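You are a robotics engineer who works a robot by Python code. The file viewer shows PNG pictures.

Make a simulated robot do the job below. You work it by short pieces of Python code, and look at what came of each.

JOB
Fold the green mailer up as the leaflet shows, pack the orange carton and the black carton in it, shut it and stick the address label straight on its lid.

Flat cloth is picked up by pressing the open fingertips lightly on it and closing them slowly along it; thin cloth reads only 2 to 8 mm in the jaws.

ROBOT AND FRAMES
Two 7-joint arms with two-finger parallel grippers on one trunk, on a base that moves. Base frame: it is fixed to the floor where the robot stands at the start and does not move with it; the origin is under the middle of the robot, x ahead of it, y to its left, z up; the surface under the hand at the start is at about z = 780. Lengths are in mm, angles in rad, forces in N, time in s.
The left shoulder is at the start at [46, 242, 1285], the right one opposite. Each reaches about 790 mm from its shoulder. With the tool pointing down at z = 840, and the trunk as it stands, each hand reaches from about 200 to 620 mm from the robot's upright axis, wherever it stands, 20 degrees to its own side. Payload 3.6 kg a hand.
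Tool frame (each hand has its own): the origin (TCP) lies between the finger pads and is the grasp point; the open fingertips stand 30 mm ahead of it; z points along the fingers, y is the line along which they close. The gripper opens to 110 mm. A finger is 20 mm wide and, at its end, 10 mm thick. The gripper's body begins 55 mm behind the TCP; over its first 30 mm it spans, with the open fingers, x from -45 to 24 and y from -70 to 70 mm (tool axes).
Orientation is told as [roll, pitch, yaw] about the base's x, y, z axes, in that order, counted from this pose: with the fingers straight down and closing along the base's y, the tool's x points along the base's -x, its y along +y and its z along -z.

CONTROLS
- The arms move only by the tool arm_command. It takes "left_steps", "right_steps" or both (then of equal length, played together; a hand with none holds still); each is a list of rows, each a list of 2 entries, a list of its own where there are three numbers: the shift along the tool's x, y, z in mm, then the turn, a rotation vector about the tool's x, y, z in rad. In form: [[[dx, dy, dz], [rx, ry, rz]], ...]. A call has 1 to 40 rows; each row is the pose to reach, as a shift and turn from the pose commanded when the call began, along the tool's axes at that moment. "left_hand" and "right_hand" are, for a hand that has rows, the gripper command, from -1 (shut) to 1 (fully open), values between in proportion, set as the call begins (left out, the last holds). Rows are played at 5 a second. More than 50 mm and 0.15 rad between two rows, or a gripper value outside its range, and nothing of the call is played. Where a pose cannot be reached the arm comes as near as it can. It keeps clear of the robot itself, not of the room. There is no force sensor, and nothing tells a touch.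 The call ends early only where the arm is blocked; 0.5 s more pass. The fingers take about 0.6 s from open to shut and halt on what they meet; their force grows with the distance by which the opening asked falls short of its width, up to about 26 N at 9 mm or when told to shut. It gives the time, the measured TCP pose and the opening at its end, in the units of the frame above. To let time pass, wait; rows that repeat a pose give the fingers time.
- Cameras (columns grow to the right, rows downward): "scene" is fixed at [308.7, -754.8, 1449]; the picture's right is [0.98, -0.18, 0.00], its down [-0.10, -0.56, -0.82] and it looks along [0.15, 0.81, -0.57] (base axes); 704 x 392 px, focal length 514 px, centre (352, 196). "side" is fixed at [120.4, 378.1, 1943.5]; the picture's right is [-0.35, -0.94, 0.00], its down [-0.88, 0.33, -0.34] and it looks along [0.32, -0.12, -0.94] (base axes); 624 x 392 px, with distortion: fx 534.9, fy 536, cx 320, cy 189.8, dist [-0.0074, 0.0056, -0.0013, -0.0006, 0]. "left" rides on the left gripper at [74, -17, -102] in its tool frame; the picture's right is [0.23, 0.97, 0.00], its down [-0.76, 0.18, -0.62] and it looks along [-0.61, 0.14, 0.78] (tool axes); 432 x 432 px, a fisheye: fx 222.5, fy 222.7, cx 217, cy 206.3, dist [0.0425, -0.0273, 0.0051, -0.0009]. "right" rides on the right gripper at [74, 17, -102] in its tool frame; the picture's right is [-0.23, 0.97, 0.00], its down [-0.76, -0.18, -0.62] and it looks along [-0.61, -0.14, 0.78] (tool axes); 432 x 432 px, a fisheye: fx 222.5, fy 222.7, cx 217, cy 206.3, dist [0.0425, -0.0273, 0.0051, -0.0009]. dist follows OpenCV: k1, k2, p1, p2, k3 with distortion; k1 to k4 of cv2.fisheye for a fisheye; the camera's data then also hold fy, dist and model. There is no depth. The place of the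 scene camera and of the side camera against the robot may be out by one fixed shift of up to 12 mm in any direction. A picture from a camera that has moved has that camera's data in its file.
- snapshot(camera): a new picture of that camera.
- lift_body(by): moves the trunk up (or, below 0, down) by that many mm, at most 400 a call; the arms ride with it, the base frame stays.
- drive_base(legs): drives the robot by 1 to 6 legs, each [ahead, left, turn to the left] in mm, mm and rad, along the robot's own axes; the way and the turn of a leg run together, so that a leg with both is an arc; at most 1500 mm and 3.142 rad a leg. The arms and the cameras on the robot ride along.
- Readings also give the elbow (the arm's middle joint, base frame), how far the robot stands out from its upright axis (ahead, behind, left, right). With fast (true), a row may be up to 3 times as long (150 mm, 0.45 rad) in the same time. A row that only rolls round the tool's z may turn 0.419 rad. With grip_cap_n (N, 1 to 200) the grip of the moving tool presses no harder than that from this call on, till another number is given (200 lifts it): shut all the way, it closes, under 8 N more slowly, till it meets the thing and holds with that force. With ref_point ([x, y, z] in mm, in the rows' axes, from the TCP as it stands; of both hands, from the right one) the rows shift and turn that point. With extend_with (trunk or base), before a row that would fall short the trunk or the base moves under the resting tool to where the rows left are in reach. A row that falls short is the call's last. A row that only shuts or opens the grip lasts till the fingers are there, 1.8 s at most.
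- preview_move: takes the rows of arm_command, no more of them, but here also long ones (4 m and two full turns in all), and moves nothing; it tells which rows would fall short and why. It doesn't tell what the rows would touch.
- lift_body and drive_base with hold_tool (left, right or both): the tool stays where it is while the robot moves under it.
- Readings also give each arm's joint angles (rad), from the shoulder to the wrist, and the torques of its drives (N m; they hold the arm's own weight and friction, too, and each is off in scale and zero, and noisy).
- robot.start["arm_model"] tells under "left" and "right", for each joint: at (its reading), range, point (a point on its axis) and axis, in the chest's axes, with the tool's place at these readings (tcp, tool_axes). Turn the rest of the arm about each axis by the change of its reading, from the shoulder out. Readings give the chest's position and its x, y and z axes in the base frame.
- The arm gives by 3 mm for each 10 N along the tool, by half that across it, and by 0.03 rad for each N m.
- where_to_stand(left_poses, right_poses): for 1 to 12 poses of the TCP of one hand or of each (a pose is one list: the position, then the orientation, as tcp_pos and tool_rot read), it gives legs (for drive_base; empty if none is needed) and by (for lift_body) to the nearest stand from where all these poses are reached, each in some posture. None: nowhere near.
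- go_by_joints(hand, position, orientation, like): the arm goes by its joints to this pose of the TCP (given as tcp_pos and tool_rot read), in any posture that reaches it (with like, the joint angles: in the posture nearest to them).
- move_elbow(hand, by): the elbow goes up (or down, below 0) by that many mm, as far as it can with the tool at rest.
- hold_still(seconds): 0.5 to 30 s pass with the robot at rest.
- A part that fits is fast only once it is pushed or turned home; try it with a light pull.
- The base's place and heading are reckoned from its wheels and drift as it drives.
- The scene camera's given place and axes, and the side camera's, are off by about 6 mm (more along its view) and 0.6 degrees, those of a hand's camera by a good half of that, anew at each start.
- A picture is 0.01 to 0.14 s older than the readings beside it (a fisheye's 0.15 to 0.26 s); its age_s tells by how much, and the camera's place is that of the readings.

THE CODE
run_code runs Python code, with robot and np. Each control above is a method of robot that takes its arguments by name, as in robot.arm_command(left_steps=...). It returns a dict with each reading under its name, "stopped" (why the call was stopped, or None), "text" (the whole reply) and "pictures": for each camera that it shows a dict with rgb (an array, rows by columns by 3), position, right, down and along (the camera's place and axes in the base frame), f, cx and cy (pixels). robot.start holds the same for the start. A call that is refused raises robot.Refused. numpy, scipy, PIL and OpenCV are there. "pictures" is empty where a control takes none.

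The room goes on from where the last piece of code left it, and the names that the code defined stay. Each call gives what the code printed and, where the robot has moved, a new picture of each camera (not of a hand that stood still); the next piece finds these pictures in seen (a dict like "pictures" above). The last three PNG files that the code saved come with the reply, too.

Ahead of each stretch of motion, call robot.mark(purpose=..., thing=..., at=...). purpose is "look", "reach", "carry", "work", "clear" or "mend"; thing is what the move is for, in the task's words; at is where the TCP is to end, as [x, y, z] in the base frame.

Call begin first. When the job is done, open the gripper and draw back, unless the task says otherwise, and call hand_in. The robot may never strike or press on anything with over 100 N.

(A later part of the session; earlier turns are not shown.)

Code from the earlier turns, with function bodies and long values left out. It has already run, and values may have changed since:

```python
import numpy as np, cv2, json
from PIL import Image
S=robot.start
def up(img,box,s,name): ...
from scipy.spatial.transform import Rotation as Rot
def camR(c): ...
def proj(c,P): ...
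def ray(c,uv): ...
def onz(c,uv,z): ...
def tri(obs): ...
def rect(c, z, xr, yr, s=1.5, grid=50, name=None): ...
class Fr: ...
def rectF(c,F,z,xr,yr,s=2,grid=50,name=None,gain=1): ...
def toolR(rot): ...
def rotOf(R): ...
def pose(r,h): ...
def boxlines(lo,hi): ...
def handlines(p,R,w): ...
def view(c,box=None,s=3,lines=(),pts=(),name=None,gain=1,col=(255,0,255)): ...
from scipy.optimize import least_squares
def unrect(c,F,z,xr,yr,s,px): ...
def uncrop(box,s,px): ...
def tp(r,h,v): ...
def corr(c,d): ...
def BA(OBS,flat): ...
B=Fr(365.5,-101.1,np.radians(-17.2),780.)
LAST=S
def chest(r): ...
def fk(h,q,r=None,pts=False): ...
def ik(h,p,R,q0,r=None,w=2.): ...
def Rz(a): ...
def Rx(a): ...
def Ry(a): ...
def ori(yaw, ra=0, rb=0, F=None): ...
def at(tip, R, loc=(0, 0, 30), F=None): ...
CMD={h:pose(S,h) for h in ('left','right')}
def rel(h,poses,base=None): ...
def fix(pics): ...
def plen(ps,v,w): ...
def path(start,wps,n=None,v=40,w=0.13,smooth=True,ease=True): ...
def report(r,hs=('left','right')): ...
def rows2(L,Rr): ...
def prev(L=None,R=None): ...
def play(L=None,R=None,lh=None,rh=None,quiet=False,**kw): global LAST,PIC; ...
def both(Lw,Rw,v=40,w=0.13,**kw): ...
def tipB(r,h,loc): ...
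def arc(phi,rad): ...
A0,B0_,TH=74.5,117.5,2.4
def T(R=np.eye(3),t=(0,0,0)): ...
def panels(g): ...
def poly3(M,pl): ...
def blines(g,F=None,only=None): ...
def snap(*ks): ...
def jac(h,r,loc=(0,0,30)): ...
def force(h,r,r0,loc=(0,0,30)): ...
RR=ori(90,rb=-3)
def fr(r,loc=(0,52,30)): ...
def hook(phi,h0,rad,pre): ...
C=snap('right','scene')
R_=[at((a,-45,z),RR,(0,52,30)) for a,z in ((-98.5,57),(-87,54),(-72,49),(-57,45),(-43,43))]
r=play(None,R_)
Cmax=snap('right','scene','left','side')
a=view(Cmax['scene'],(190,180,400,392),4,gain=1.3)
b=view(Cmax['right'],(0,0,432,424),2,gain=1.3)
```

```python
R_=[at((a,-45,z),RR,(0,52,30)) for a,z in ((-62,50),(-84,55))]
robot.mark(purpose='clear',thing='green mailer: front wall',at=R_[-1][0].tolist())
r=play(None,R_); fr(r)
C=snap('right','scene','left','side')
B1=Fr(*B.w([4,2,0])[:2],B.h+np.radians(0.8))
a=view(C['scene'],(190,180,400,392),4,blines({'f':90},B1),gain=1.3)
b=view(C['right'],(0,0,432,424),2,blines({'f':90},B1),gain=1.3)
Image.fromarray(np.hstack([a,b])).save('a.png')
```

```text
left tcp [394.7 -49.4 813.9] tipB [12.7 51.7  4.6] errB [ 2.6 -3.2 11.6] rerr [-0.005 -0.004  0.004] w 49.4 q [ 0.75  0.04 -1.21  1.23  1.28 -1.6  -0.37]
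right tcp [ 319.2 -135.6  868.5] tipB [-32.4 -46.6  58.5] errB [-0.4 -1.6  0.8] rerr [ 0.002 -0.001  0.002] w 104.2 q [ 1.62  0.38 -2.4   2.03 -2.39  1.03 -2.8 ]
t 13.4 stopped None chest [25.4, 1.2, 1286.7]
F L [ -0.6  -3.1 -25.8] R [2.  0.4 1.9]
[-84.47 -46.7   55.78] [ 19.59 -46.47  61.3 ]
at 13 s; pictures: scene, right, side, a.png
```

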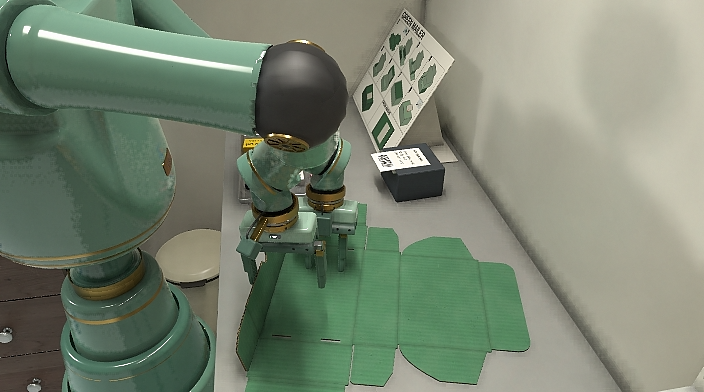

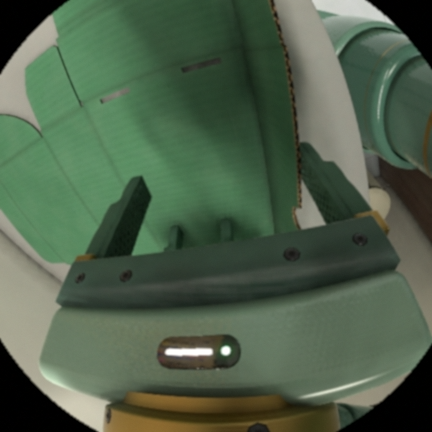

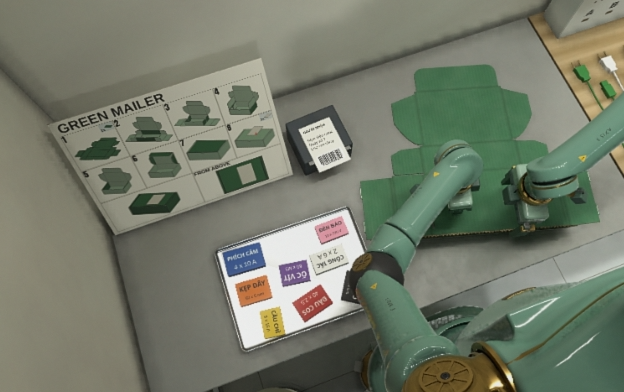

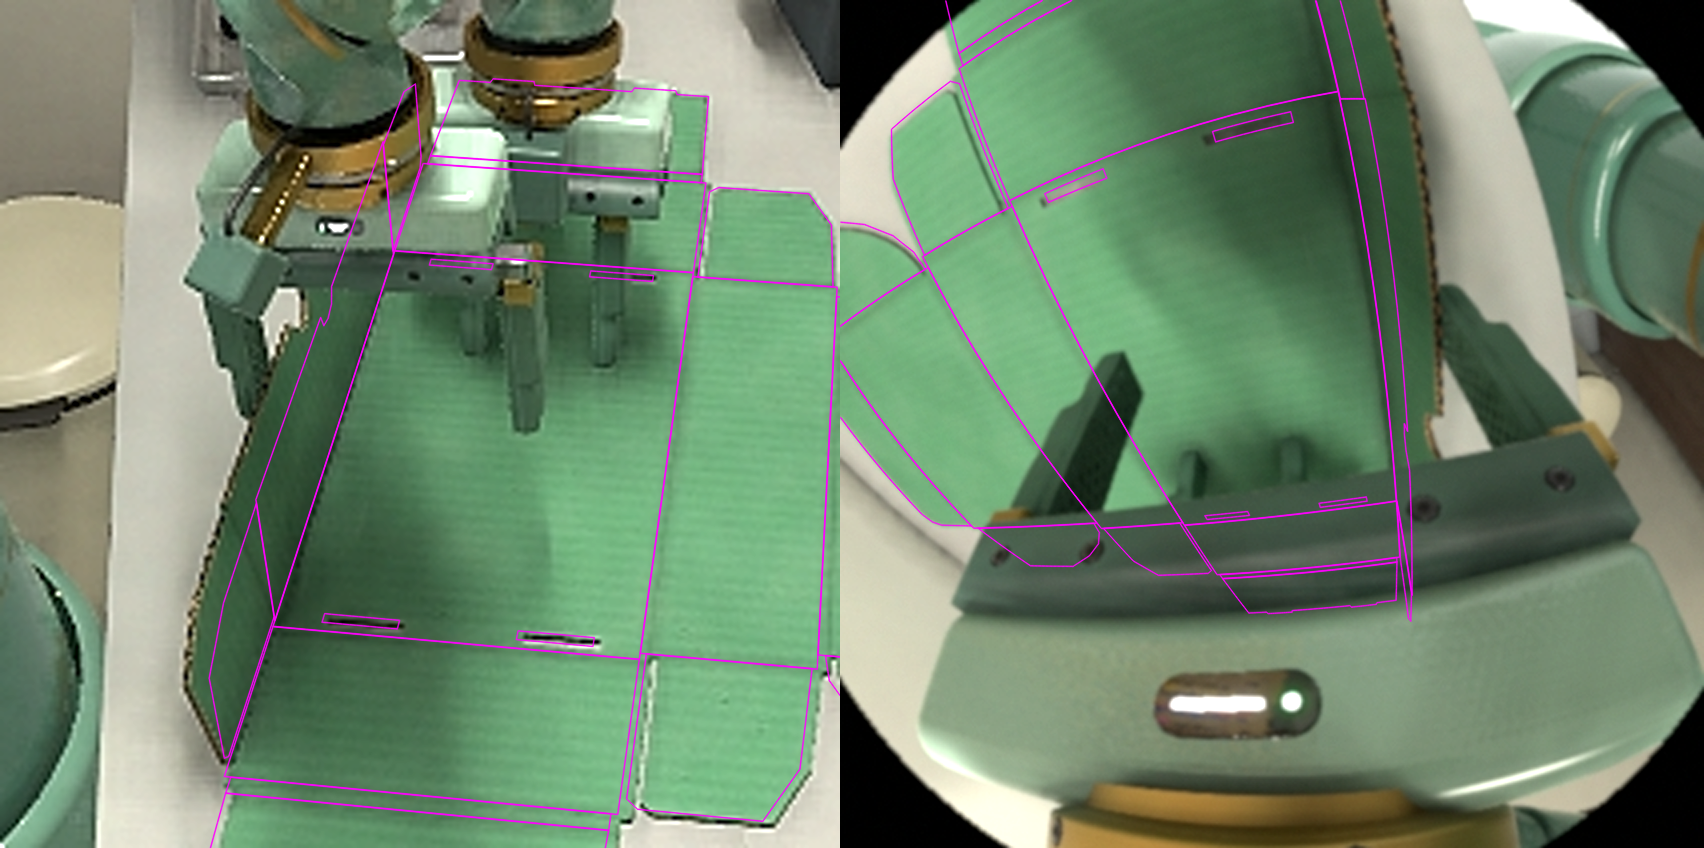

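```python
R_=[at((a,-45,z),RR,(0,52,30)) for a,z in ((-102,53),(-118,48))]
r=play(None,R_); fr(r)
C=snap('right','scene','left','side')
B1=Fr(*B.w([5,2,0])[:2],B.h+np.radians(0.8))
a=view(C['scene'],(190,180,400,392),4,blines({'f':65},B1),gain=1.3)
b=view(C['right'],(0,0,432,424),2,blines({'f':65},B1),gain=1.3)
Image.fromarray(np.hstack([a,b])).save('a.png')
```

```text
left tcp [394.7 -49.4 813.9] tipB [12.7 51.7  4.6] errB [ 2.6 -3.2 11.6] rerr [-0.005 -0.003  0.004] w 49.4 q [ 0.75  0.04 -1.21  1.23  1.28 -1.6  -0.37]
right tcp [ 286.6 -124.6  859.5] tipB [-66.8 -45.7  49.5] errB [-0.8 -0.8 -1.2] rerr [ 0.004 -0.003 -0.002] w 104.0 q [ 1.57  0.34 -2.41  2.09 -2.51  1.09 -2.68]
t 14.3 stopped None chest [25.6, -0.2, 1285.2]
F L [ -0.3  -3.  -25.9] R [ 0.2 -0.1  0. ]
[-118.69  -45.57   46.69] [-14.85 -45.76  52.4 ]
at 14 s; pictures: scene, right, side, a.png
```

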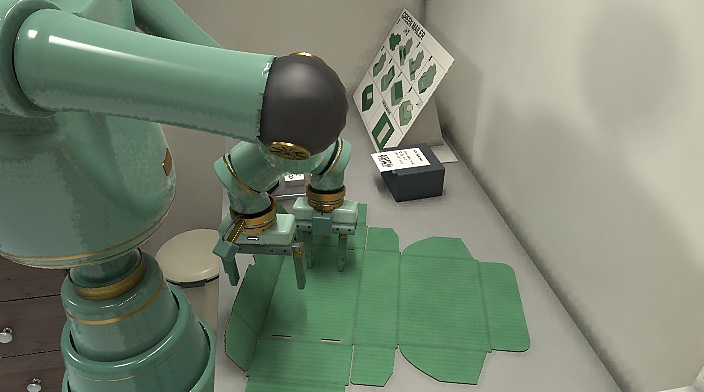

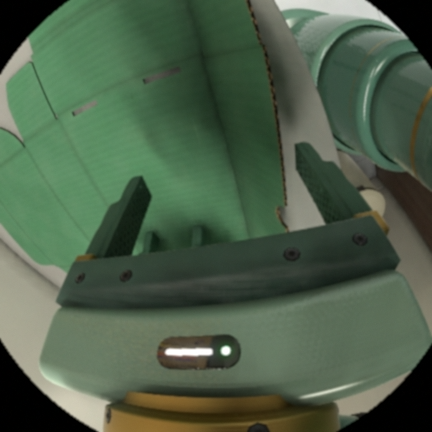

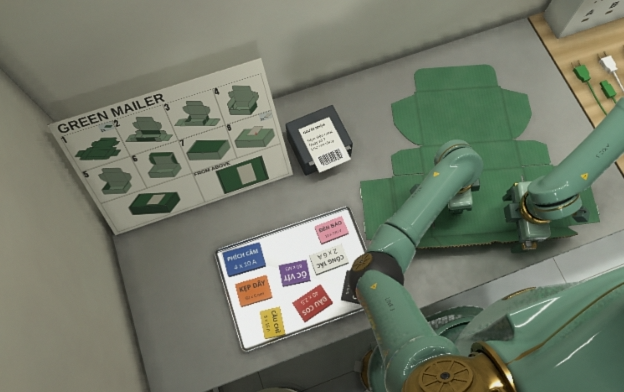

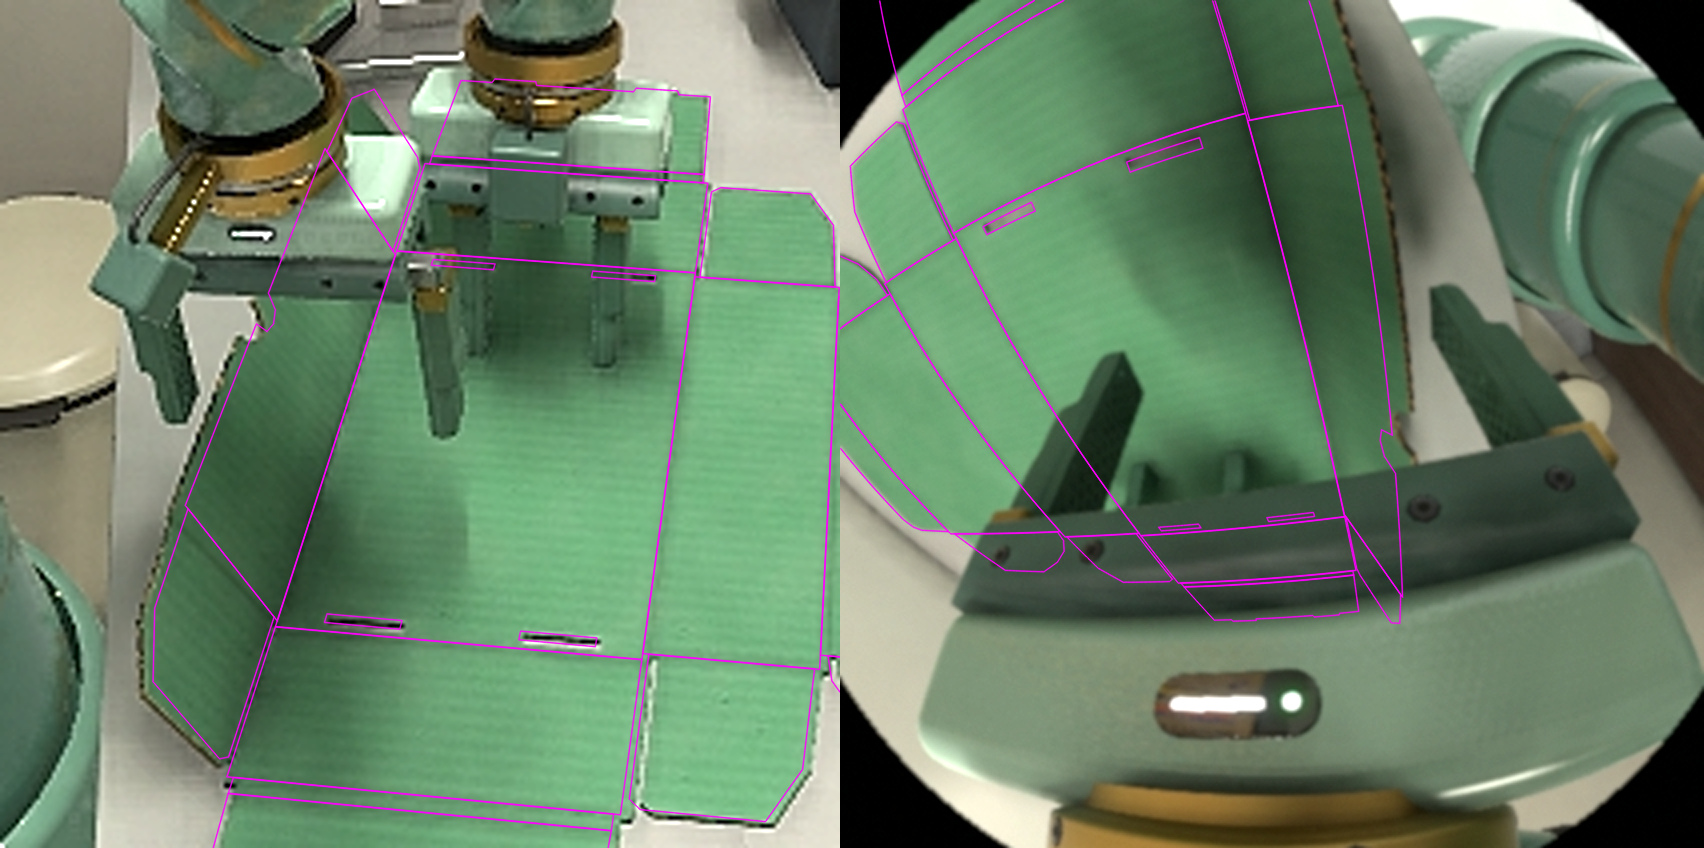

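```python
B=Fr(*B1.o[:2],B1.h,780.); print(B.o,np.degrees(B.h))
def onpanel(name,g,xy,Rl,F=None,zl=0.):
    # TCP at panel point xy, tool axes Rl given in the panel's frame
    F=F or B; M=panels(g)[name][0]; return F.w((M@[xy[0],xy[1],zl,1])[:3]), F.R@M[:3,:3]@Rl
# right dust flap: local x away from hinge, local y = along the lid. Tool z = -x, tool x = -y(local, towards the back crease)
Rg=np.array([[0,-1,0],[0,0,1],[-1,0,0]],float).T; Rg[:,1]=np.cross(Rg[:,2],Rg[:,0])
def flapP(k,d): return onpanel('dr',{'k':k,'dr':d},(50,88),Rg)
seq=[at((235,-171,0),ori(0,ra=3),(0,-52,30)),flapP(0,88),flapP(15,55),flapP(35,25),flapP(60,10),flapP(90,5),flapP(120,0),flapP(150,0)]
for p,R in seq: print(B.l(p).round(0),(B.R.T@R[:,2]).round(2),(B.R.T@R[:,0]).round(2))
ps=lambda P:[float(x) for x in list(P[0])+list(rotOf(P[1]))]
pinL=at((0,215,0),ori(-90,ra=-12))
print(robot.where_to_stand(right_poses=[ps(P) for P in seq],left_poses=[ps(pinL)]*len(seq))['text'])
for dz in (0,-100,-150,-200,-250):
    rr={'chest position':[27,0,1286+dz],'chest axes':S['chest axes']}
    q=np.array(LAST['right_joint angles']); print('dz',dz)
    for P in seq:
        q,e=ik('right',*P,q,rr); print('   ',q.round(2),round(e,1),fk('right',q,rr,True)[2][3].round(0))
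```

```text
[ 370.868 -100.668  780.   ] -16.4
[ 235. -121.   33.] [-0.    0.05 -1.  ] [-1. -0.  0.]
[ 233. -109.   52.] [-0.    0.03 -1.  ] [-1. -0.  0.]
[ 217. -136.   82.] [ 0.21  0.57 -0.79] [-0.97 -0.   -0.26]
[ 192. -153.  110.] [ 0.24  0.91 -0.35] [-0.82 -0.   -0.57]
[ 146. -157.  143.] [ 0.15  0.98 -0.09] [-0.5  -0.   -0.87]
[  70. -157.  160.] [ 0.09  1.   -0.  ] [-0. -0. -1.]
[  -5. -158.  139.] [ 0.  1. -0.] [ 0.5  -0.   -0.87]
[ -63. -158.   81.] [ 0.  1. -0.] [ 0.87 -0.   -0.5 ]
code23:13: UserWarning: Gimbal lock detected. Setting third angle to zero since it is not possible to uniquely determine all angles.
  print(robot.where_to_stand(right_poses=[ps(P) for P in seq],left_poses=[ps(pinL)]*len(seq))['text'])
legs: []
by: -200.0
dz 0
    [ 1.21  0.39 -1.8   0.65 -1.77  1.16 -2.91] 0.2 [ 315. -334. 1153.]
    [ 1.26  0.41 -1.83  0.75 -1.81  1.19 -2.83] 0.0 [ 320. -341. 1167.]
    [ 0.98  0.87 -1.41  1.27 -1.57  0.67 -2.99] 7.3 [ 225. -462. 1151.]
    [ 0.65  1.05 -1.16  1.63 -1.57  0.18 -2.99] 79.8 [ 153. -500. 1142.]
    [ 0.96  0.98 -1.75  1.17 -2.39 -1.24 -1.66] 0.1 [ 195. -486. 1156.]
    [ 0.82  1.13 -1.67  1.45 -2.41 -1.23 -2.3 ] 0.0 [ 154. -511. 1166.]
    [ 0.67  1.16 -1.64  1.56 -2.49 -1.23 -2.93] 0.0 [ 129. -517. 1159.]
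    [ 0.08  0.86 -0.87  1.21 -2.85 -1.61 -2.99] 41.9 [  67. -464. 1064.]
dz -100
    [ 1.47  0.58 -1.92  1.06 -1.79  1.27 -2.73] 0.1 [ 317. -389. 1127.]
    [ 1.52  0.57 -1.93  1.1  -1.81  1.31 -2.7 ] 0.0 [ 321. -386. 1139.]
    [ 1.3   1.02 -1.63  1.49 -1.5   0.74 -2.89] 0.0 [ 224. -492. 1119.]
    [ 0.58  1.16 -0.88  1.81 -1.57  0.4  -2.99] 63.7 [ 134. -518. 1066.]
    [ 1.    1.21 -1.54  1.53 -2.65 -1.   -1.5 ] 0.1 [ 156. -524. 1104.]
    [ 0.85  1.35 -1.49  1.78 -2.57 -1.03 -2.17] 0.0 [ 115. -540. 1118.]
    [ 0.71  1.41 -1.5   1.91 -2.59 -1.05 -2.83] 0.0 [  95. -545. 1122.]
    [-0.06  1.16 -0.73  1.7  -2.85 -1.33 -2.99] 45.0 [  49. -521. 1042.]
dz -150
    [ 1.59  0.63 -1.94  1.17 -1.79  1.35 -2.72] 0.1 [ 314. -403. 1109.]
    [ 1.63  0.61 -1.95  1.2  -1.8   1.4  -2.7 ] 0.0 [ 318. -398. 1121.]
    [ 1.44  1.06 -1.68  1.58 -1.51  0.82 -2.83] 0.0 [ 219. -501. 1096.]
    [ 0.54  1.18 -0.71  1.87 -1.57  0.53 -2.99] 56.4 [ 127. -523. 1023.]
    [ 0.97  1.3  -1.38  1.65 -2.79 -0.93 -1.35] 0.1 [ 137. -534. 1069.]
    [ 0.84  1.44 -1.36  1.9  -2.64 -0.96 -2.06] 0.0 [  98. -548. 1090.]
    [ 0.73  1.52 -1.42  2.04 -2.62 -1.   -2.74] 0.0 [  78. -552. 1101.]
    [-0.25  1.29 -0.5   1.91 -2.85 -1.21 -2.99] 40.7 [  40. -538. 1033.]
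dz -200
    [ 1.7   0.66 -1.96  1.24 -1.79  1.44 -2.73] 0.0 [ 310. -412. 1088.]
    [ 1.74  0.63 -1.96  1.25 -1.79  1.49 -2.72] 0.0 [ 314. -405. 1099.]
    [ 1.58  1.1  -1.71  1.63 -1.52  0.91 -2.8 ] 0.0 [ 214. -506. 1070.]
    [ 0.52  1.19 -0.55  1.9  -1.57  0.67 -2.99] 49.3 [ 125. -525.  977.]
    [ 0.62  1.43 -0.89  2.18 -1.57  0.03 -2.99] 90.5 [  97. -547. 1037.]
    [-0.65  1.96 -0.02  1.99 -2.05 -1.15 -2.34] 0.1 [ 146. -531. 1153.]
    [-0.51  1.87 -0.25  2.15 -2.22 -1.11 -2.95] 0.0 [ 116. -542. 1140.]
    [-0.71  1.38  0.03  2.1  -2.85 -1.09 -2.99] 31.9 [  26. -549. 1024.]
dz -250
    [ 1.8   0.68 -1.96  1.28 -1.78  1.54 -2.76] 0.0 [ 305. -416. 1065.]
    [ 1.84  0.64 -1.97  1.28 -1.78  1.59 -2.75] 0.0 [ 309. -408. 1076.]
    [ 1.71  1.11 -1.72  1.66 -1.52  1.02 -2.79] 0.0 [ 211. -509. 1041.]
    [ 0.54  1.18 -0.43  1.92 -1.57  0.81 -2.99] 42.3 [ 129. -526.  931.]
    [ 0.26  1.37 -0.32  2.21 -1.57  0.26 -2.99] 86.7 [  87. -546.  971.]
    [-0.31  1.87 -0.16  2.06 -2.23 -1.03 -2.15] 0.1 [ 106. -541. 1107.]
    [-0.1   1.9  -0.51  2.24 -2.26 -1.07 -2.81] 0.0 [  86. -542. 1116.]
    [ 1.77  1.77 -2.36  2.26 -2.85 -0.98 -2.99] 18.3 [   8. -552. 1009.]
at 14 s; pictures: scene, side
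```

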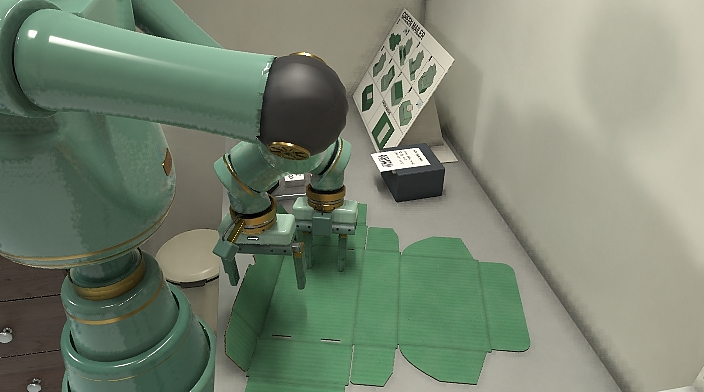

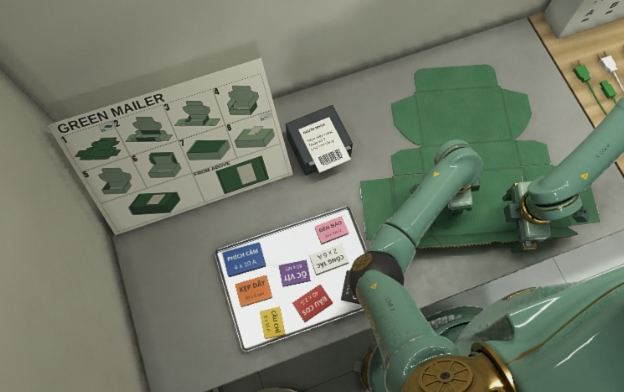

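```python
Rg2=Rg@Rz(180)
def flapP(k,d,xy=(50,88)): return onpanel('dr',{'k':k,'dr':d},xy,Rg2)
seq=[at((235,-171,0),ori(-180,ra=3),(0,52,30)),flapP(0,88),flapP(15,55),flapP(35,25),flapP(60,10),flapP(90,5),flapP(120,0),flapP(150,0)]
def track(h,seq,q,dz=0,sub=3,show=True):
    rr={'chest position':[27,0,1286+dz],'chest axes':S['chest axes']}; out=[]
    for i,P in enumerate(seq):
        for PP in (path(seq[i-1],[P],n=sub,ease=False) if i else [P]): q,e=ik(h,*PP,q,rr)
        pts=fk(h,q,rr,True)[2]; out.append((q,e))
        if show: print('   ',q.round(2),round(e,1),'elb',pts[3].round(0),'wr',pts[5].round(0))
    return out
for dz in (0,-100,-200):
    print('dz',dz); q=np.array(LAST['right_joint angles']); q[6]=0.2; track('right',seq,q,dz)
```

```text
dz 0
    [ 1.21  0.39 -1.79  0.64 -1.78  1.16  0.23] 0.1 elb [ 315. -334. 1153.] wr [ 559. -292. 1002.]
    [ 1.26  0.41 -1.82  0.75 -1.82  1.19  0.31] 0.0 elb [ 319. -341. 1167.] wr [ 562. -278. 1022.]
    [ 0.99  0.86 -1.42  1.23 -1.46  0.69  0.03] 0.0 elb [ 228. -460. 1151.] wr [ 471. -386. 1013.]
    [ 0.52  0.83 -0.79  1.11 -0.9   0.98 -1.19] 0.0 elb [ 163. -458. 1090.] wr [ 419. -454.  956.]
    [ 0.35  0.82 -0.61  1.17 -0.83  1.26 -1.85] 0.0 elb [ 131. -460. 1076.] wr [ 387. -464.  940.]
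    [ 0.05  0.87 -0.42  1.45 -0.82  1.26 -2.4 ] 0.0 elb [  69. -473. 1074.] wr [ 324. -448.  940.]
    [-0.16  0.83 -0.31  1.56 -0.94  1.32 -2.99] 0.0 elb [  22. -467. 1068.] wr [ 268. -433.  919.]
    [-0.43  0.52  0.05  1.8  -1.57  1.3  -2.99] 69.5 elb [ -57. -398. 1034.] wr [ 213. -392.  931.]
dz -100
    [ 1.46  0.58 -1.91  1.06 -1.81  1.28  0.4 ] 0.1 elb [ 316. -390. 1126.] wr [ 559. -292. 1002.]
    [ 1.51  0.57 -1.92  1.1  -1.82  1.32  0.44] 0.0 elb [ 320. -387. 1138.] wr [ 562. -278. 1022.]
    [ 1.28  1.02 -1.6   1.49 -1.51  0.75  0.25] 0.0 elb [ 223. -492. 1117.] wr [ 471. -386. 1013.]
    [ 0.67  1.09 -0.96  1.46 -0.75  0.79 -0.95] 0.0 elb [ 154. -507. 1058.] wr [ 419. -454.  956.]
    [ 0.39  1.09 -0.68  1.53 -0.59  1.02 -1.65] 0.0 elb [ 119. -510. 1039.] wr [ 387. -464.  940.]
    [ 0.02  1.15 -0.4   1.78 -0.52  1.02 -2.27] 0.0 elb [  65. -522. 1046.] wr [ 324. -448.  940.]
    [-0.3   1.12 -0.21  1.91 -0.63  1.07 -2.87] 0.0 elb [  21. -519. 1042.] wr [ 268. -433.  919.]
    [-0.47  0.46  0.25  2.   -1.57  1.5  -2.99] 32.0 elb [ -73. -386.  934.] wr [ 213. -406.  892.]
dz -200
    [ 1.69  0.66 -1.94  1.24 -1.8   1.45  0.41] 0.0 elb [ 310. -412. 1087.] wr [ 559. -292. 1002.]
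    [ 1.73  0.64 -1.95  1.25 -1.81  1.5   0.42] 0.0 elb [ 313. -405. 1098.] wr [ 562. -278. 1022.]
    [ 1.55  1.1  -1.67  1.63 -1.54  0.93  0.34] 0.0 elb [ 213. -506. 1066.] wr [ 471. -386. 1013.]
    [ 1.04  1.27 -1.23  1.66 -0.68  0.73 -0.74] 0.0 elb [ 149. -532. 1025.] wr [ 419. -454.  956.]
    [ 0.75  1.34 -0.99  1.74 -0.33  0.89 -1.57] 0.0 elb [ 119. -540. 1020.] wr [ 387. -464.  940.]
    [ 0.54  1.51 -0.93  1.99 -0.05  0.9  -2.38] 0.0 elb [  80. -552. 1056.] wr [ 324. -448.  940.]
    [ 2.04  1.67 -2.56  2.16 -0.14  0.93 -2.99] 1.3 elb [  43. -554. 1057.] wr [ 268. -433.  921.]
    [ 2.08  2.03 -2.56  2.35 -0.77  0.86 -2.99] 47.9 elb [ -57. -528. 1010.] wr [ 197. -421.  921.]
at 14 s; pictures: none, as the robot has not moved
```

```python
up1=[at((-20,-60,130),ori(60)),at((100,-100,130),ori(-20)),at((180,-110,120),ori(-100)),at((235,-120,60),ori(-180))]
ks=[(0,88),(8,70),(15,55),(25,38),(35,25),(47,16),(60,10),(75,7),(90,5),(105,2),(120,0),(130,0),(140,0),(150,0)]
prev(None,up1+[seq[0]]+[flapP(k,d) for k,d in ks])
prev(None,[at((-20,-60,130),ori(60)),at((235,-120,60),ori(0)),at((235,-171,0),ori(0,ra=3),(0,-52,30))]+[onpanel('dr',{'k':k,'dr':d},(50,88),Rg) for k,d in ks])
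prev(None,[at((-20,-60,130),ori(60)),at((100,-60,130),ori(0)),at((250,-60,100),ori(-60)),at((360,-70,0),ori(-90,rb=3),(0,52,30))])
```

```text
preview: right hand would fall short: row 3 (row 3: joint 3, 7 at its end (1 is at the shoulder); short by 61.0 mm and 3.578 rad; another posture of the arm reaches the last pose; with extend_with the robot looks for a place from which the rows are in reach)
preview: right hand would fall short: row 6, 7, 8, 9, 10, 11, 12, 13, 14, 15, 16, 17 (row 6: joint 7 at its end (1 is at the shoulder); short by 4.0 mm and 0.07 rad; another posture of the arm reaches the last pose; with extend_with the robot looks for a place from which the rows are in reach)
preview: right hand would fall short: row 4 (row 4: the arm is stretched; short by 84.0 mm and 0.384 rad; the last pose is in reach with the trunk moved by -200.0 mm; with extend_with the robot looks for a place from which the rows are in reach)
at 14 s; pictures: scene, side
```

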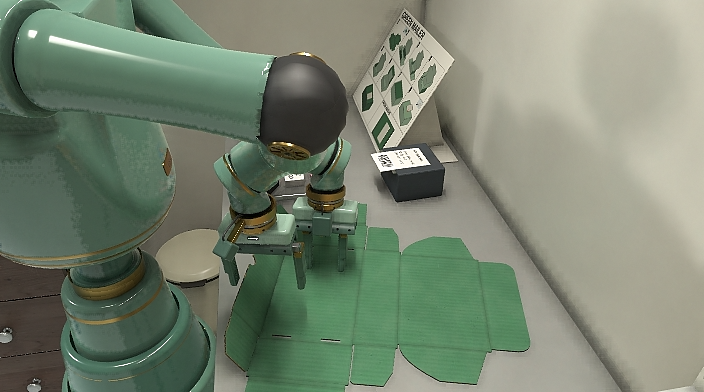

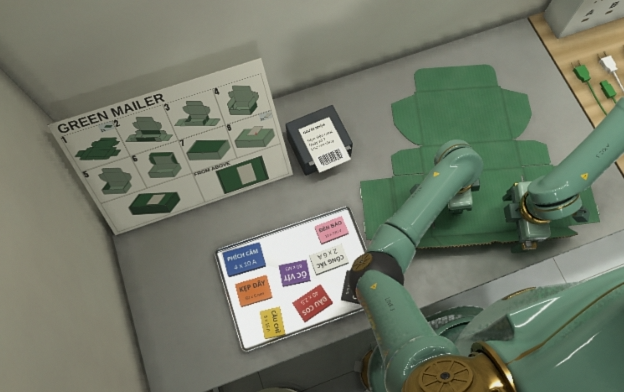

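```python
def rel(h,poses,base=None):
    p0,Rb=base or CMD[h]; out=[]; last=np.zeros(3)
    for p,R in poses:
        v=Rot.from_matrix(Rb.T@R).as_rotvec(); n=np.linalg.norm(v)
        if n>1e-6:
            v=min((v+v/n*2*np.pi*k for k in (-1,0,1)),key=lambda x:np.linalg.norm(x-last))
        last=v; out.append([(Rb.T@(p-p0)).round(3).tolist(),v.round(5).tolist()])
    return out
ks=[(0,88),(4,79),(8,70),(15,55),(20,46),(25,38),(30,31),(35,25),(41,20),(47,16),(54,13),(60,10),(67,8),(75,7),(82,6),(90,5),(97,3),(105,2),(112,1),(120,0),(127,0),(135,0),(142,0),(150,0)]
prev(None,up1+[seq[0]]+[flapP(k,d) for k,d in ks])
for dz in (0,-120):
  for nm,RG,yw,loc in (('180',Rg2,-180,52),('0',Rg,0,-52)):
    sq=[at((235,-171,0),ori(yw,ra=3),(0,loc,30))]+[onpanel('dr',{'k':k,'dr':d},(50,88),RG) for k,d in ks[::3]+[(150,0)]]
    for q5,q6 in ((-1.8,1.2),(0.7,-1.2),(2.0,-1.2)):
        for q7 in (-2,0,2):
            q=np.array([1.2,.4,-1.8,.7,q5,q6,q7]); o=track('right',sq,q,dz,sub=1,show=False)
            if max(e for _,e in o)<2: print(dz,nm,o[0][0].round(2),o[4][0].round(2),o[-1][0].round(2))
```

```text
preview: right hand would fall short: row 27, 28, 29 (row 27: joint 7 at its end (1 is at the shoulder); short by 21.0 mm and 0.157 rad; another posture of the arm reaches the last pose; with extend_with the robot looks for a place from which the rows are in reach)
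0 0 [ 1.05  0.38 -1.27  0.64  1.61 -1.35  0.9 ] [ 0.31  0.61 -0.22  1.1   2.53 -1.36 -0.66] [-0.26  0.21  0.33  1.45  2.53 -2.02 -2.31]
0 0 [ 1.05  0.38 -1.25  0.64  1.6  -1.36  0.91] [ 0.31  0.61 -0.21  1.1   2.52 -1.36 -0.66] [-0.26  0.2   0.33  1.45  2.53 -2.03 -2.3 ]
0 0 [ 1.32  0.34 -2.2   0.64  2.35 -1.02  0.77] [ 0.41  0.78 -0.6   1.1   2.85 -1.18 -0.88] [-0.3   0.4   0.1   1.45  2.62 -1.74 -2.53]
0 0 [ 1.23  0.38 -1.87  0.64  2.06 -1.13  0.85] [ 0.41  0.78 -0.6   1.1   2.85 -1.18 -0.88] [-0.3   0.4   0.1   1.45  2.62 -1.74 -2.53]
0 0 [ 1.18  0.39 -1.7   0.64  1.93 -1.19  0.87] [ 0.38  0.75 -0.51  1.1   2.78 -1.22 -0.83] [-0.3   0.4   0.1   1.45  2.62 -1.75 -2.52]
-120 0 [ 1.34  0.63 -1.57  1.11  1.9  -1.5   1.22] [ 0.35  0.98 -0.45  1.52  2.71 -1.02 -0.58] [-0.45  0.42  0.29  1.94  2.58 -1.65 -2.19]
-120 0 [ 1.25  0.62 -1.4   1.11  1.82 -1.6   1.24] [ 0.29  0.9  -0.3   1.52  2.59 -1.1  -0.46] [-0.41  0.3   0.36  1.94  2.56 -1.8  -2.07]
-120 0 [ 1.78  0.42 -2.56  1.11  2.54 -0.95  0.87] [ 0.43  1.06 -0.61  1.52  2.85 -0.95 -0.7 ] [-0.47  0.47  0.25  1.94  2.59 -1.59 -2.25]
-120 0 [ 1.54  0.59 -1.98  1.11  2.1  -1.27  1.13] [ 0.43  1.06 -0.61  1.52  2.85 -0.95 -0.7 ] [-0.47  0.47  0.25  1.94  2.59 -1.59 -2.25]
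-120 0 [ 1.4   0.62 -1.7   1.11  1.96 -1.43  1.2 ] [ 0.41  1.04 -0.57  1.52  2.82 -0.97 -0.67] [-0.47  0.47  0.25  1.94  2.59 -1.59 -2.25]
at 14 s; pictures: scene, side
```

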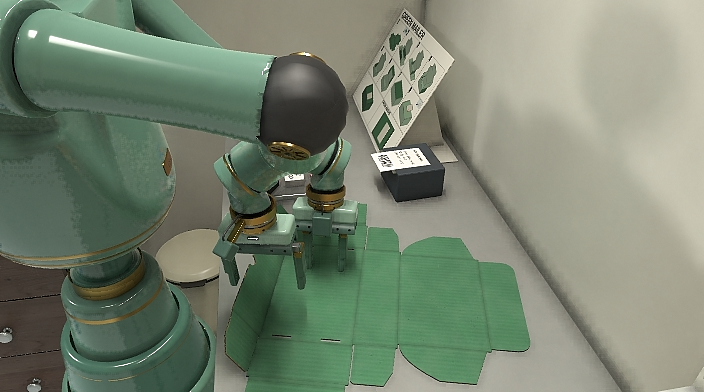

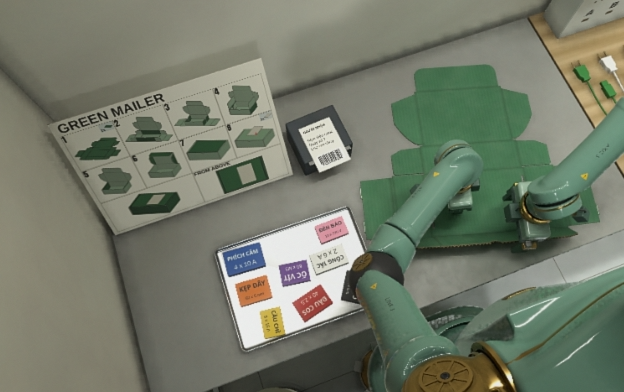

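```python
for dend in (-20,-35,-45):
    ks=[(k,float(np.interp(k,[0,15,35,60,90,120,152],[88,58,34,15,0,dend*0.55,dend]))) for k in (0,4,8,15,20,25,30,35,41,47,54,60,67,75,82,90,97,105,112,120,127,135,142,148,154)]
    prev(None,up1+[seq[0]]+[flapP(k,d) for k,d in ks])
    q=np.array(LAST['right_joint angles']); q[6]=0.2; o=track('right',[seq[0]]+[flapP(k,d) for k,d in ks[::4]],q,0,sub=1)
```

```text
preview: right hand would fall short: row 27, 28, 29, 30 (row 27: joint 7 at its end (1 is at the shoulder); short by 8.0 mm and 0.052 rad; another posture of the arm reaches the last pose; with extend_with the robot looks for a place from which the rows are in reach)
    [ 1.21  0.39 -1.79  0.64 -1.78  1.16  0.23] 0.1 elb [ 315. -334. 1153.] wr [ 559. -292. 1002.]
    [ 1.26  0.41 -1.82  0.75 -1.82  1.19  0.31] 0.0 elb [ 319. -341. 1167.] wr [ 562. -278. 1022.]
    [ 0.93  0.92 -1.36  1.32 -1.44  0.59 -0.  ] 0.0 elb [ 210. -473. 1150.] wr [ 451. -390. 1014.]
    [ 0.37  0.89 -0.66  1.35 -0.98  0.76 -1.07] 0.1 elb [ 130. -473. 1090.] wr [ 394. -437.  975.]
    [ 0.19  0.82 -0.43  1.32 -0.89  1.18 -1.88] 0.0 elb [ 100. -461. 1067.] wr [ 363. -455.  946.]
    [ 0.09  0.84 -0.4   1.4  -0.99  1.44 -2.53] 0.0 elb [  77. -467. 1069.] wr [ 336. -452.  940.]
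    [-0.09  0.85 -0.32  1.57 -1.2   1.45 -2.99] 0.0 elb [  39. -471. 1071.] wr [ 296. -434.  941.]
    [-0.32  0.8  -0.18  1.85 -1.57  1.16 -2.99] 37.1 elb [ -13. -463. 1070.] wr [ 245. -389.  960.]
preview: right hand would fall short: row 30 (row 30: joint 7 at its end (1 is at the shoulder); short by 15.0 mm and 0.122 rad; another posture of the arm reaches the last pose; with extend_with the robot looks for a place from which the rows are in reach)
    [ 1.21  0.39 -1.79  0.64 -1.78  1.16  0.23] 0.1 elb [ 315. -334. 1153.] wr [ 559. -292. 1002.]
    [ 1.26  0.41 -1.82  0.75 -1.82  1.19  0.31] 0.0 elb [ 319. -341. 1167.] wr [ 562. -278. 1022.]
    [ 0.93  0.92 -1.36  1.32 -1.44  0.59 -0.  ] 0.0 elb [ 210. -473. 1150.] wr [ 451. -390. 1014.]
    [ 0.37  0.89 -0.66  1.35 -0.98  0.76 -1.07] 0.1 elb [ 130. -473. 1090.] wr [ 394. -437.  975.]
    [ 0.19  0.82 -0.43  1.32 -0.89  1.18 -1.88] 0.0 elb [ 100. -461. 1067.] wr [ 363. -455.  946.]
    [ 0.13  0.85 -0.43  1.37 -1.    1.48 -2.54] 0.0 elb [  85. -467. 1071.] wr [ 344. -454.  941.]
    [ 0.09  0.95 -0.51  1.56 -1.23  1.47 -2.94] 0.0 elb [  75. -487. 1092.] wr [ 329. -431.  964.]
    [-0.14  0.96 -0.4   1.84 -1.57  1.17 -2.99] 3.8 elb [  34. -491. 1096.] wr [ 277. -388.  978.]
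preview: every row is in reach
    [ 1.21  0.39 -1.79  0.64 -1.78  1.16  0.23] 0.1 elb [ 315. -334. 1153.] wr [ 559. -292. 1002.]
    [ 1.26  0.41 -1.82  0.75 -1.82  1.19  0.31] 0.0 elb [ 319. -341. 1167.] wr [ 562. -278. 1022.]
    [ 0.93  0.92 -1.36  1.32 -1.44  0.59 -0.  ] 0.0 elb [ 210. -473. 1150.] wr [ 451. -390. 1014.]
    [ 0.37  0.89 -0.66  1.35 -0.98  0.76 -1.07] 0.1 elb [ 130. -473. 1090.] wr [ 394. -437.  975.]
    [ 0.19  0.82 -0.43  1.32 -0.89  1.18 -1.88] 0.0 elb [ 100. -461. 1067.] wr [ 363. -455.  946.]
    [ 0.16  0.85 -0.45  1.35 -1.02  1.51 -2.55] 0.0 elb [  90. -467. 1072.] wr [ 349. -455.  942.]
    [ 0.2   0.96 -0.59  1.55 -1.31  1.53 -2.9 ] 0.0 elb [  95. -489. 1098.] wr [ 351. -425.  979.]
    [ 0.06  1.05 -0.61  1.89 -1.67  1.16 -2.82] 0.0 elb [  69. -504. 1115.] wr [ 299. -368. 1004.]
at 14 s; pictures: scene, side
```

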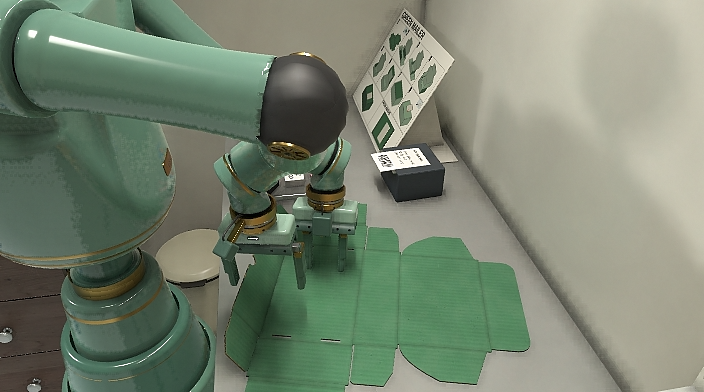

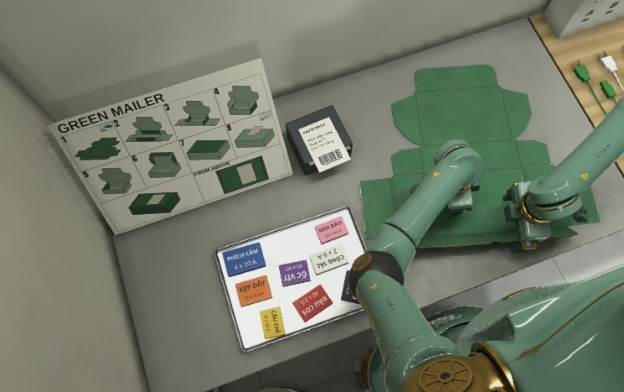

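```python
RL=ori(-90,ra=-12); RR=ori(90,rb=-3)
L=path(CMD['left'],[at((6,58,22),RL),at((0,140,34),RL),at((0,212,20),RL),at((0,218,-6),RL)],v=32)
robot.mark(purpose='reach',thing='green mailer: left flap, to pin it',at=L[-1][0].tolist())
R_=path(CMD['right'],[at((-126,-25,48),RR,(0,23,30))],n=len(L))
if prev(L,R_):
    r=play(L,R_,lh=90)
    r=None
```

```text
preview: every row is in reach
left tcp [434.1 112.6 814. ] tipB [  0.4 216.    4.7] errB [ 0.4 -1.8 10.7] rerr [-0.006  0.001 -0.002] w 89.4 q [ 0.73  0.41 -1.08  1.38  1.43 -1.59 -0.61]
right tcp [262.6 -95.7 857.6] tipB [-103.6  -25.7   47.6] errB [-0.7 -0.8 -1.6] rerr [ 0.002 -0.003  0.001] w 104.0 q [ 1.53  0.25 -2.38  2.1  -2.55  1.16 -2.61]
t 16.5 stopped None chest [24.1, -0.3, 1286.2]
at 17 s; pictures: scene, right, left, side
```

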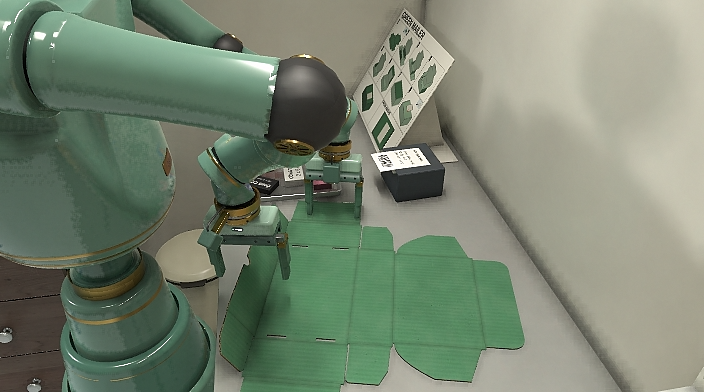

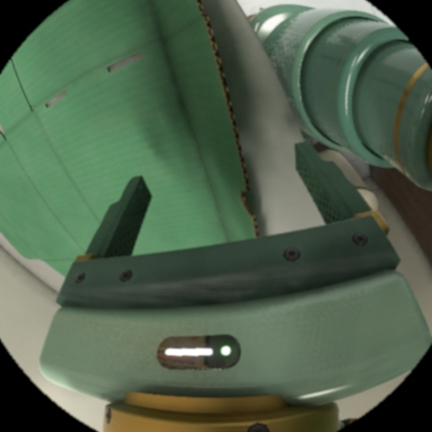

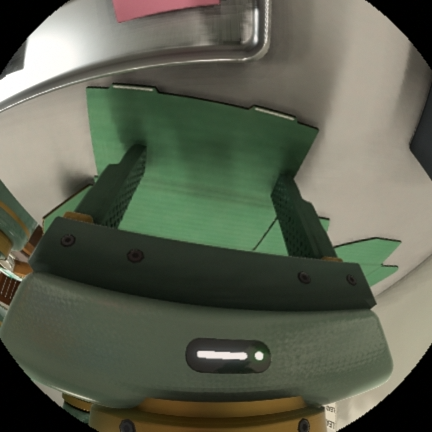

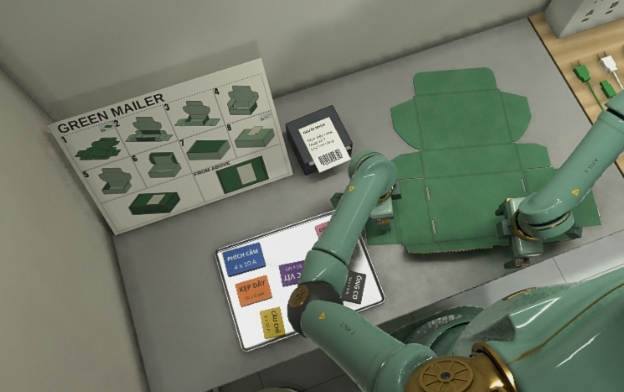

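```python
from scipy.ndimage import map_coordinates
def feat(c):
    im=c['rgb'].astype(float); g=im[...,1]
    return (g-(im[...,0]+im[...,2])/2)/(g+8),(g-im[...,2])/(g+8)
def samples(g,step=7):
    out=[]
    for n,(M,pl) in panels(g).items():
        if n.startswith('slot'): continue
        for i in range(len(pl)):
            a,b=np.array(pl[i],float),np.array(pl[(i+1)%len(pl)],float); d=np.linalg.norm(b-a)
            if d<10: continue
            k=max(1,int(d/step))
            for u in (np.arange(k)+.5)/k: out.append((n,a+(b-a)*u,(b-a)/d))
    return out
def fit(C,g,free=(),F=None,pose_free=True,rng=(7,4,2.5),verbose=True):
    F=F or B; g=dict(g); x=np.r_[F.o[:2],F.h*200,[g.get(k,0.) for k in free]]; x0=x.copy()
    SM=samples(g); nm=[s[0] for s in SM]; XY=np.array([[*s[1],0,1] for s in SM]); DD=np.array([[*s[2],0,0] for s in SM])
    def unpack(x):
        gg=dict(g); gg.update(zip(free,x[3:])); return Fr(x[0],x[1],x[2]/200,780.),gg
    def pts(x,dirs=False):
        FF,gg=unpack(x); P=panels(gg); M=np.array([P[n][0] for n in nm]); X=np.einsum('nij,nj->ni',M,XY)[:,:3]
        if dirs: return FF.w(X),np.einsum('nij,nj->ni',M,DD)[:,:3]@FF.R.T
        return FF.w(X)
    FT={k:feat(c) for k,c in C.items()}
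    for rg in rng:
        X,D=pts(x,True); FF,gg=unpack(x); meas=[]
        for k,c in C.items():
            H,Wd=c['rgb'].shape[:2]; mask=np.zeros((H,Wd),np.uint8)
            for n,(M,pl) in panels(gg).items():
                P3=FF.w(poly3(M,pl)); P3=np.concatenate([np.linspace(P3[i],P3[(i+1)%len(P3)],8) for i in range(len(P3))])
                cv2.fillPoly(mask,[np.round(np.clip(proj(c,P3),-2000,2000)*16).astype(np.int32)],1,8,4)
            uv=proj(c,X); t=proj(c,X+D)-uv; t/=np.linalg.norm(t,axis=1)[:,None]+1e-9; nn=np.stack([t[:,1],-t[:,0]],1)
            sm=lambda im,p,o=1:map_coordinates(im,[p[...,1],p[...,0]],order=o,mode='constant')
            mp,mm=sm(mask,uv+nn*2.5,0),sm(mask,uv-nn*2.5,0); ok=(mp!=mm)&(uv[:,0]>4)&(uv[:,0]<Wd-5)&(uv[:,1]>4)&(uv[:,1]<H-5)
            nn=np.where((mp>mm)[:,None],-nn,nn)
            s=np.arange(-rg-2,rg+2.01,.25); PP=uv[:,None]+nn[:,None]*s[None,:,None]; f=sm(FT[k][0],PP); f2=sm(FT[k][1],PP); lum=sm(c['rgb'][...,1].astype(float),PP)
            idx=[];off=[]
            for i in np.where(ok)[0]:
                gr=f[i,:-8]-f[i,8:]; j=np.argmax(gr); a_,b_=f[i,max(j-2,0)],f[i,min(j+10,len(s)-1)]
                if gr[j]>0.14 and a_>0.24 and b_<0.1 and f2[i,max(j-2,0)]>0.26 and lum[i,min(j+10,len(s)-1)]>45:
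                    seg=f[i,j:j+9]; off.append(np.interp(-(a_+b_)/2,np.maximum.accumulate(-seg),s[j:j+9])); idx.append(i)
            if idx: meas.append((k,c,np.array(idx),nn[idx],uv[idx]+nn[idx]*np.array(off)[:,None]))
        def res(x):
            X=pts(x); rr=[np.sum((proj(c,X[i])-u)*n,1) for k,c,i,n,u in meas]
            pr=(x-x0)*np.r_[[0.02 if pose_free else 30]*3,[0.02]*len(free)]
            return np.concatenate(rr+[pr])
        s=least_squares(res,x,loss='soft_l1',f_scale=0.7); x=s.x
    FF,gg=unpack(x)
    if verbose:
        cnt={}
        for k,c,i,n,u in meas:
            for j in i: cnt[nm[j]]=cnt.get(nm[j],0)+1
        print('fit',FF.o[:2].round(1),round(np.degrees(FF.h),2),'shift',F.l(FF.o)[:2].round(1),{k:round(gg[k],1) for k in free},'rms',np.sqrt(np.mean(s.fun**2)).round(2),cnt)
    return FF,gg
def show(C,g,F=None,boxes=None,extra=()):
    boxes=boxes or {}; Ls=blines(g,F)+list(extra); ims=[]
    if 'scene' in C: ims.append(view(C['scene'],boxes.get('scene',(190,92,550,392)),3,Ls,gain=1.2))
    if 'side' in C: ims.append(view(C['side'],boxes.get('side',(344,50,624,275)),4,Ls,gain=1.4))
    if ims: Image.fromarray(np.hstack(ims)).save('a.png')
    ims=[view(C[k],None,2,Ls,gain=1.4) for k in ('left','right') if k in C]
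    if ims: Image.fromarray(np.hstack(ims)).save('b.png')
C=snap('scene','side','left','right')
for k in C: fit({k:C[k]},{'f':60},['f'])
B,G=fit(C,{'f':60},['f']); show(C,G)
```

```text
fit [ 362.7 -101.7] -15.11 shift [-7.6 -3.3] {'f': np.float64(55.7)} rms 0.41 {'f': 16, 'efr': 5, 'efl': 3, 'ekl': 1, 'ekr': 2, 'il': 8, 'lid': 1, 'tuck': 6, 'dl': 3, 'dr': 9}
fit [362.4 -98.5] -15.13 shift [-8.7 -0.3] {'f': np.float64(54.4)} rms 0.42 {'efl': 1, 'ekl': 2, 'ekr': 5, 'il': 1, 'ir': 6, 'lid': 1, 'tuck': 13, 'dl': 3, 'dr': 3}
fit [367.1 -99.5] -15.15 shift [-4.   0.1] {'f': np.float64(60.0)} rms 0.52 {'ekl': 1, 'il': 5, 'tuck': 7, 'dl': 10}
fit [ 370.9 -100.7] -16.4 shift [0. 0.] {'f': np.float64(60.0)} rms 0.0 {}
fit [361.9 -98.4] -15.23 shift [-9.2 -0.3] {'f': np.float64(57.2)} rms 0.91 {'f': 12, 'efr': 5, 'efl': 4, 'ekr': 5, 'il': 26, 'lid': 2, 'tuck': 29, 'dl': 19, 'dr': 9, 'ekl': 4, 'ir': 3}
at 17 s; pictures: b.png
```

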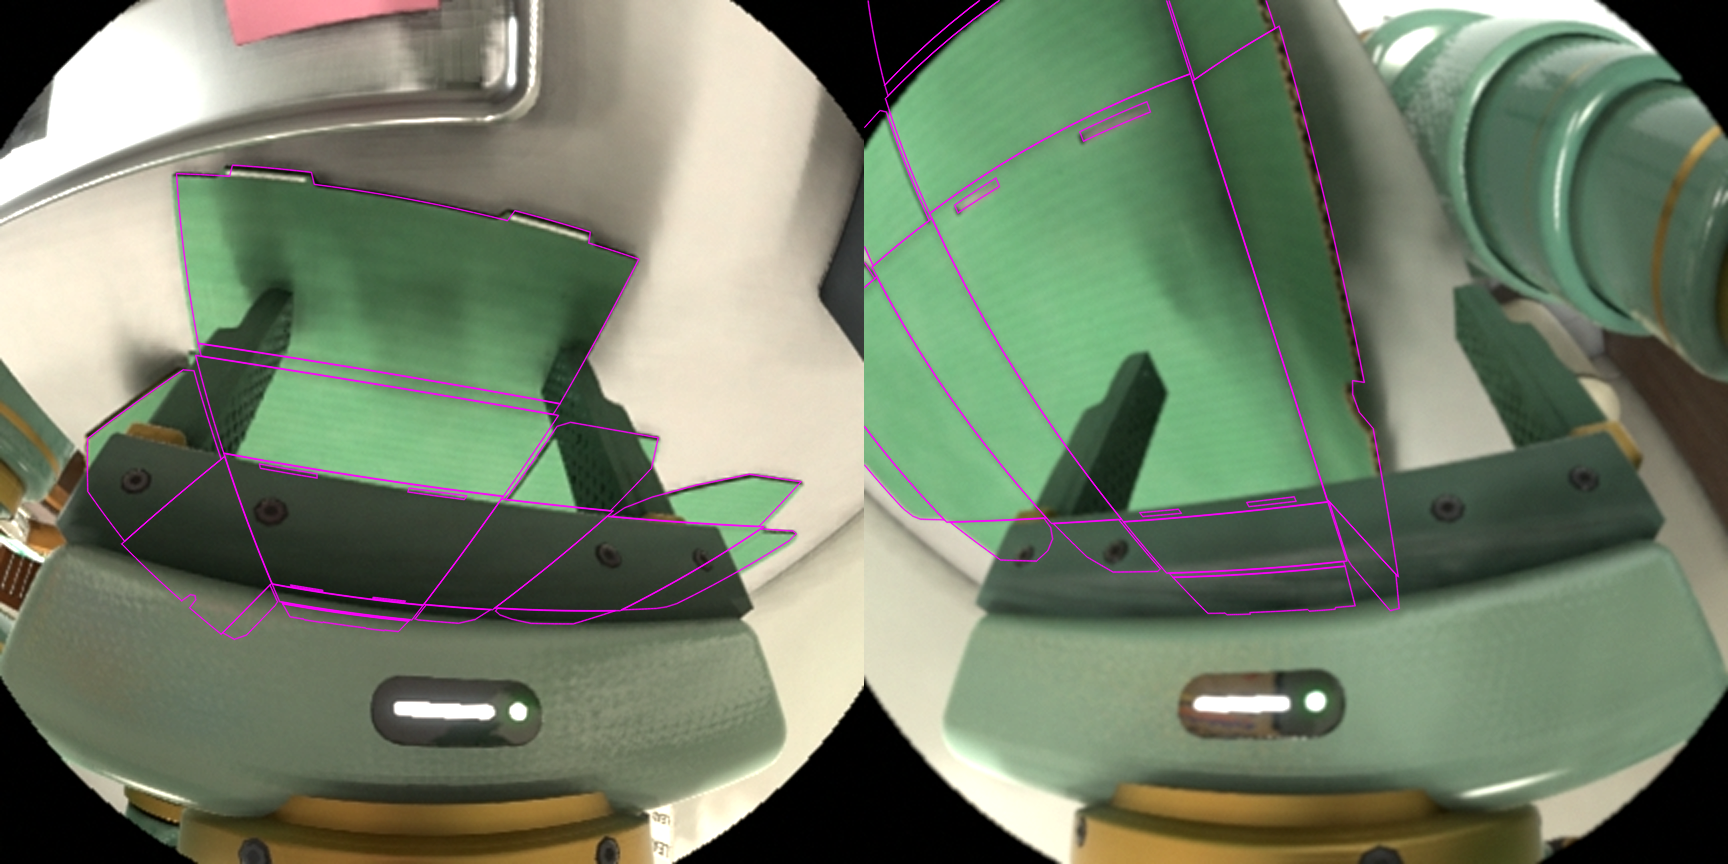

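```python
RR=ori(90,rb=-3)
def fw(phi,r_=48,pre=3.0):
    c,s=np.cos(np.radians(phi)),np.sin(np.radians(phi))
    return (-A0-r_*c+(pre-1.8)*s, -30, 1.8+r_*s+(pre*0.7-1.8)*c)
R_=[at((-115,-28,49),RR,(0,23,30)),at((-100,-30,50),RR,(0,23,30))]+[at(fw(f),RR,(0,23,30)) for f in (90,110,128,141,150)]
robot.mark(purpose='work',thing='green mailer: front wall',at=R_[-1][0].tolist())
if prev(None,R_):
    r=play(None,R_,rh=46); fr(r,(0,23,30)); print(r['right_joint torques'])
    C=snap('scene','side','left','right')
    B,G=fit(C,{'f':147},['f'])
def show(C,g,F=None,boxes=None,extra=()):
    boxes=boxes or {}; Ls=blines(g,F)+list(extra); ims=[]
    if 'scene' in C: ims.append(view(C['scene'],boxes.get('scene',(190,92,490,392)),3,Ls,gain=1.2))
    if 'side' in C: ims.append(view(C['side'],boxes.get('side',(364,60,604,285)),4,Ls,gain=1.4))
    if ims: Image.fromarray(np.hstack(ims)).save('a.png')
    ims=[view(C[k],None,2,Ls,gain=1.4) for k in ('left','right') if k in C]
    if ims: Image.fromarray(np.hstack(ims)).save('b.png')
show(C,G)
```

```text
preview: every row is in reach
left tcp [434.4 112.6 814. ] tipB [ 14.4 216.3   4.7] errB [ 0.7 -1.7 10.7] rerr [-0.004 -0.002  0.001] w 89.4 q [ 0.73  0.4  -1.08  1.37  1.43 -1.59 -0.61]
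right tcp [ 338.1 -125.3  844.3] tipB [-14.8 -32.1  34.3] errB [-5.  -2.2  7.6] rerr [ 0.003  0.015 -0.001] w 47.4 q [ 1.57  0.33 -2.4   1.88 -2.3   0.95 -2.91]
t 18.2 stopped None chest [21.5, -0.8, 1285.3]
F L [ -0.7   2.2 -19.7] R [  9.5   1.5 -13.5]
[-38.52 -32.11  33.44] [  8.85 -32.17  35.2 ]
[10.34, 2.14, 2.49, -2.2, -1.42, 0.15, 0.17]
fit [363.6 -97.7] -15.15 shift [1.4 1.1] {'f': np.float64(57.2)} rms 0.79 {'base': 71, 'f': 68, 'efr': 18, 'ekl': 5, 'ekr': 6, 'il': 29, 'sr': 19, 'lid': 1, 'tuck': 33, 'dl': 21, 'dr': 11, 'efl': 8, 'sl': 8, 'ir': 8}
at 18 s; pictures: scene, right, side, a.png, b.png
```

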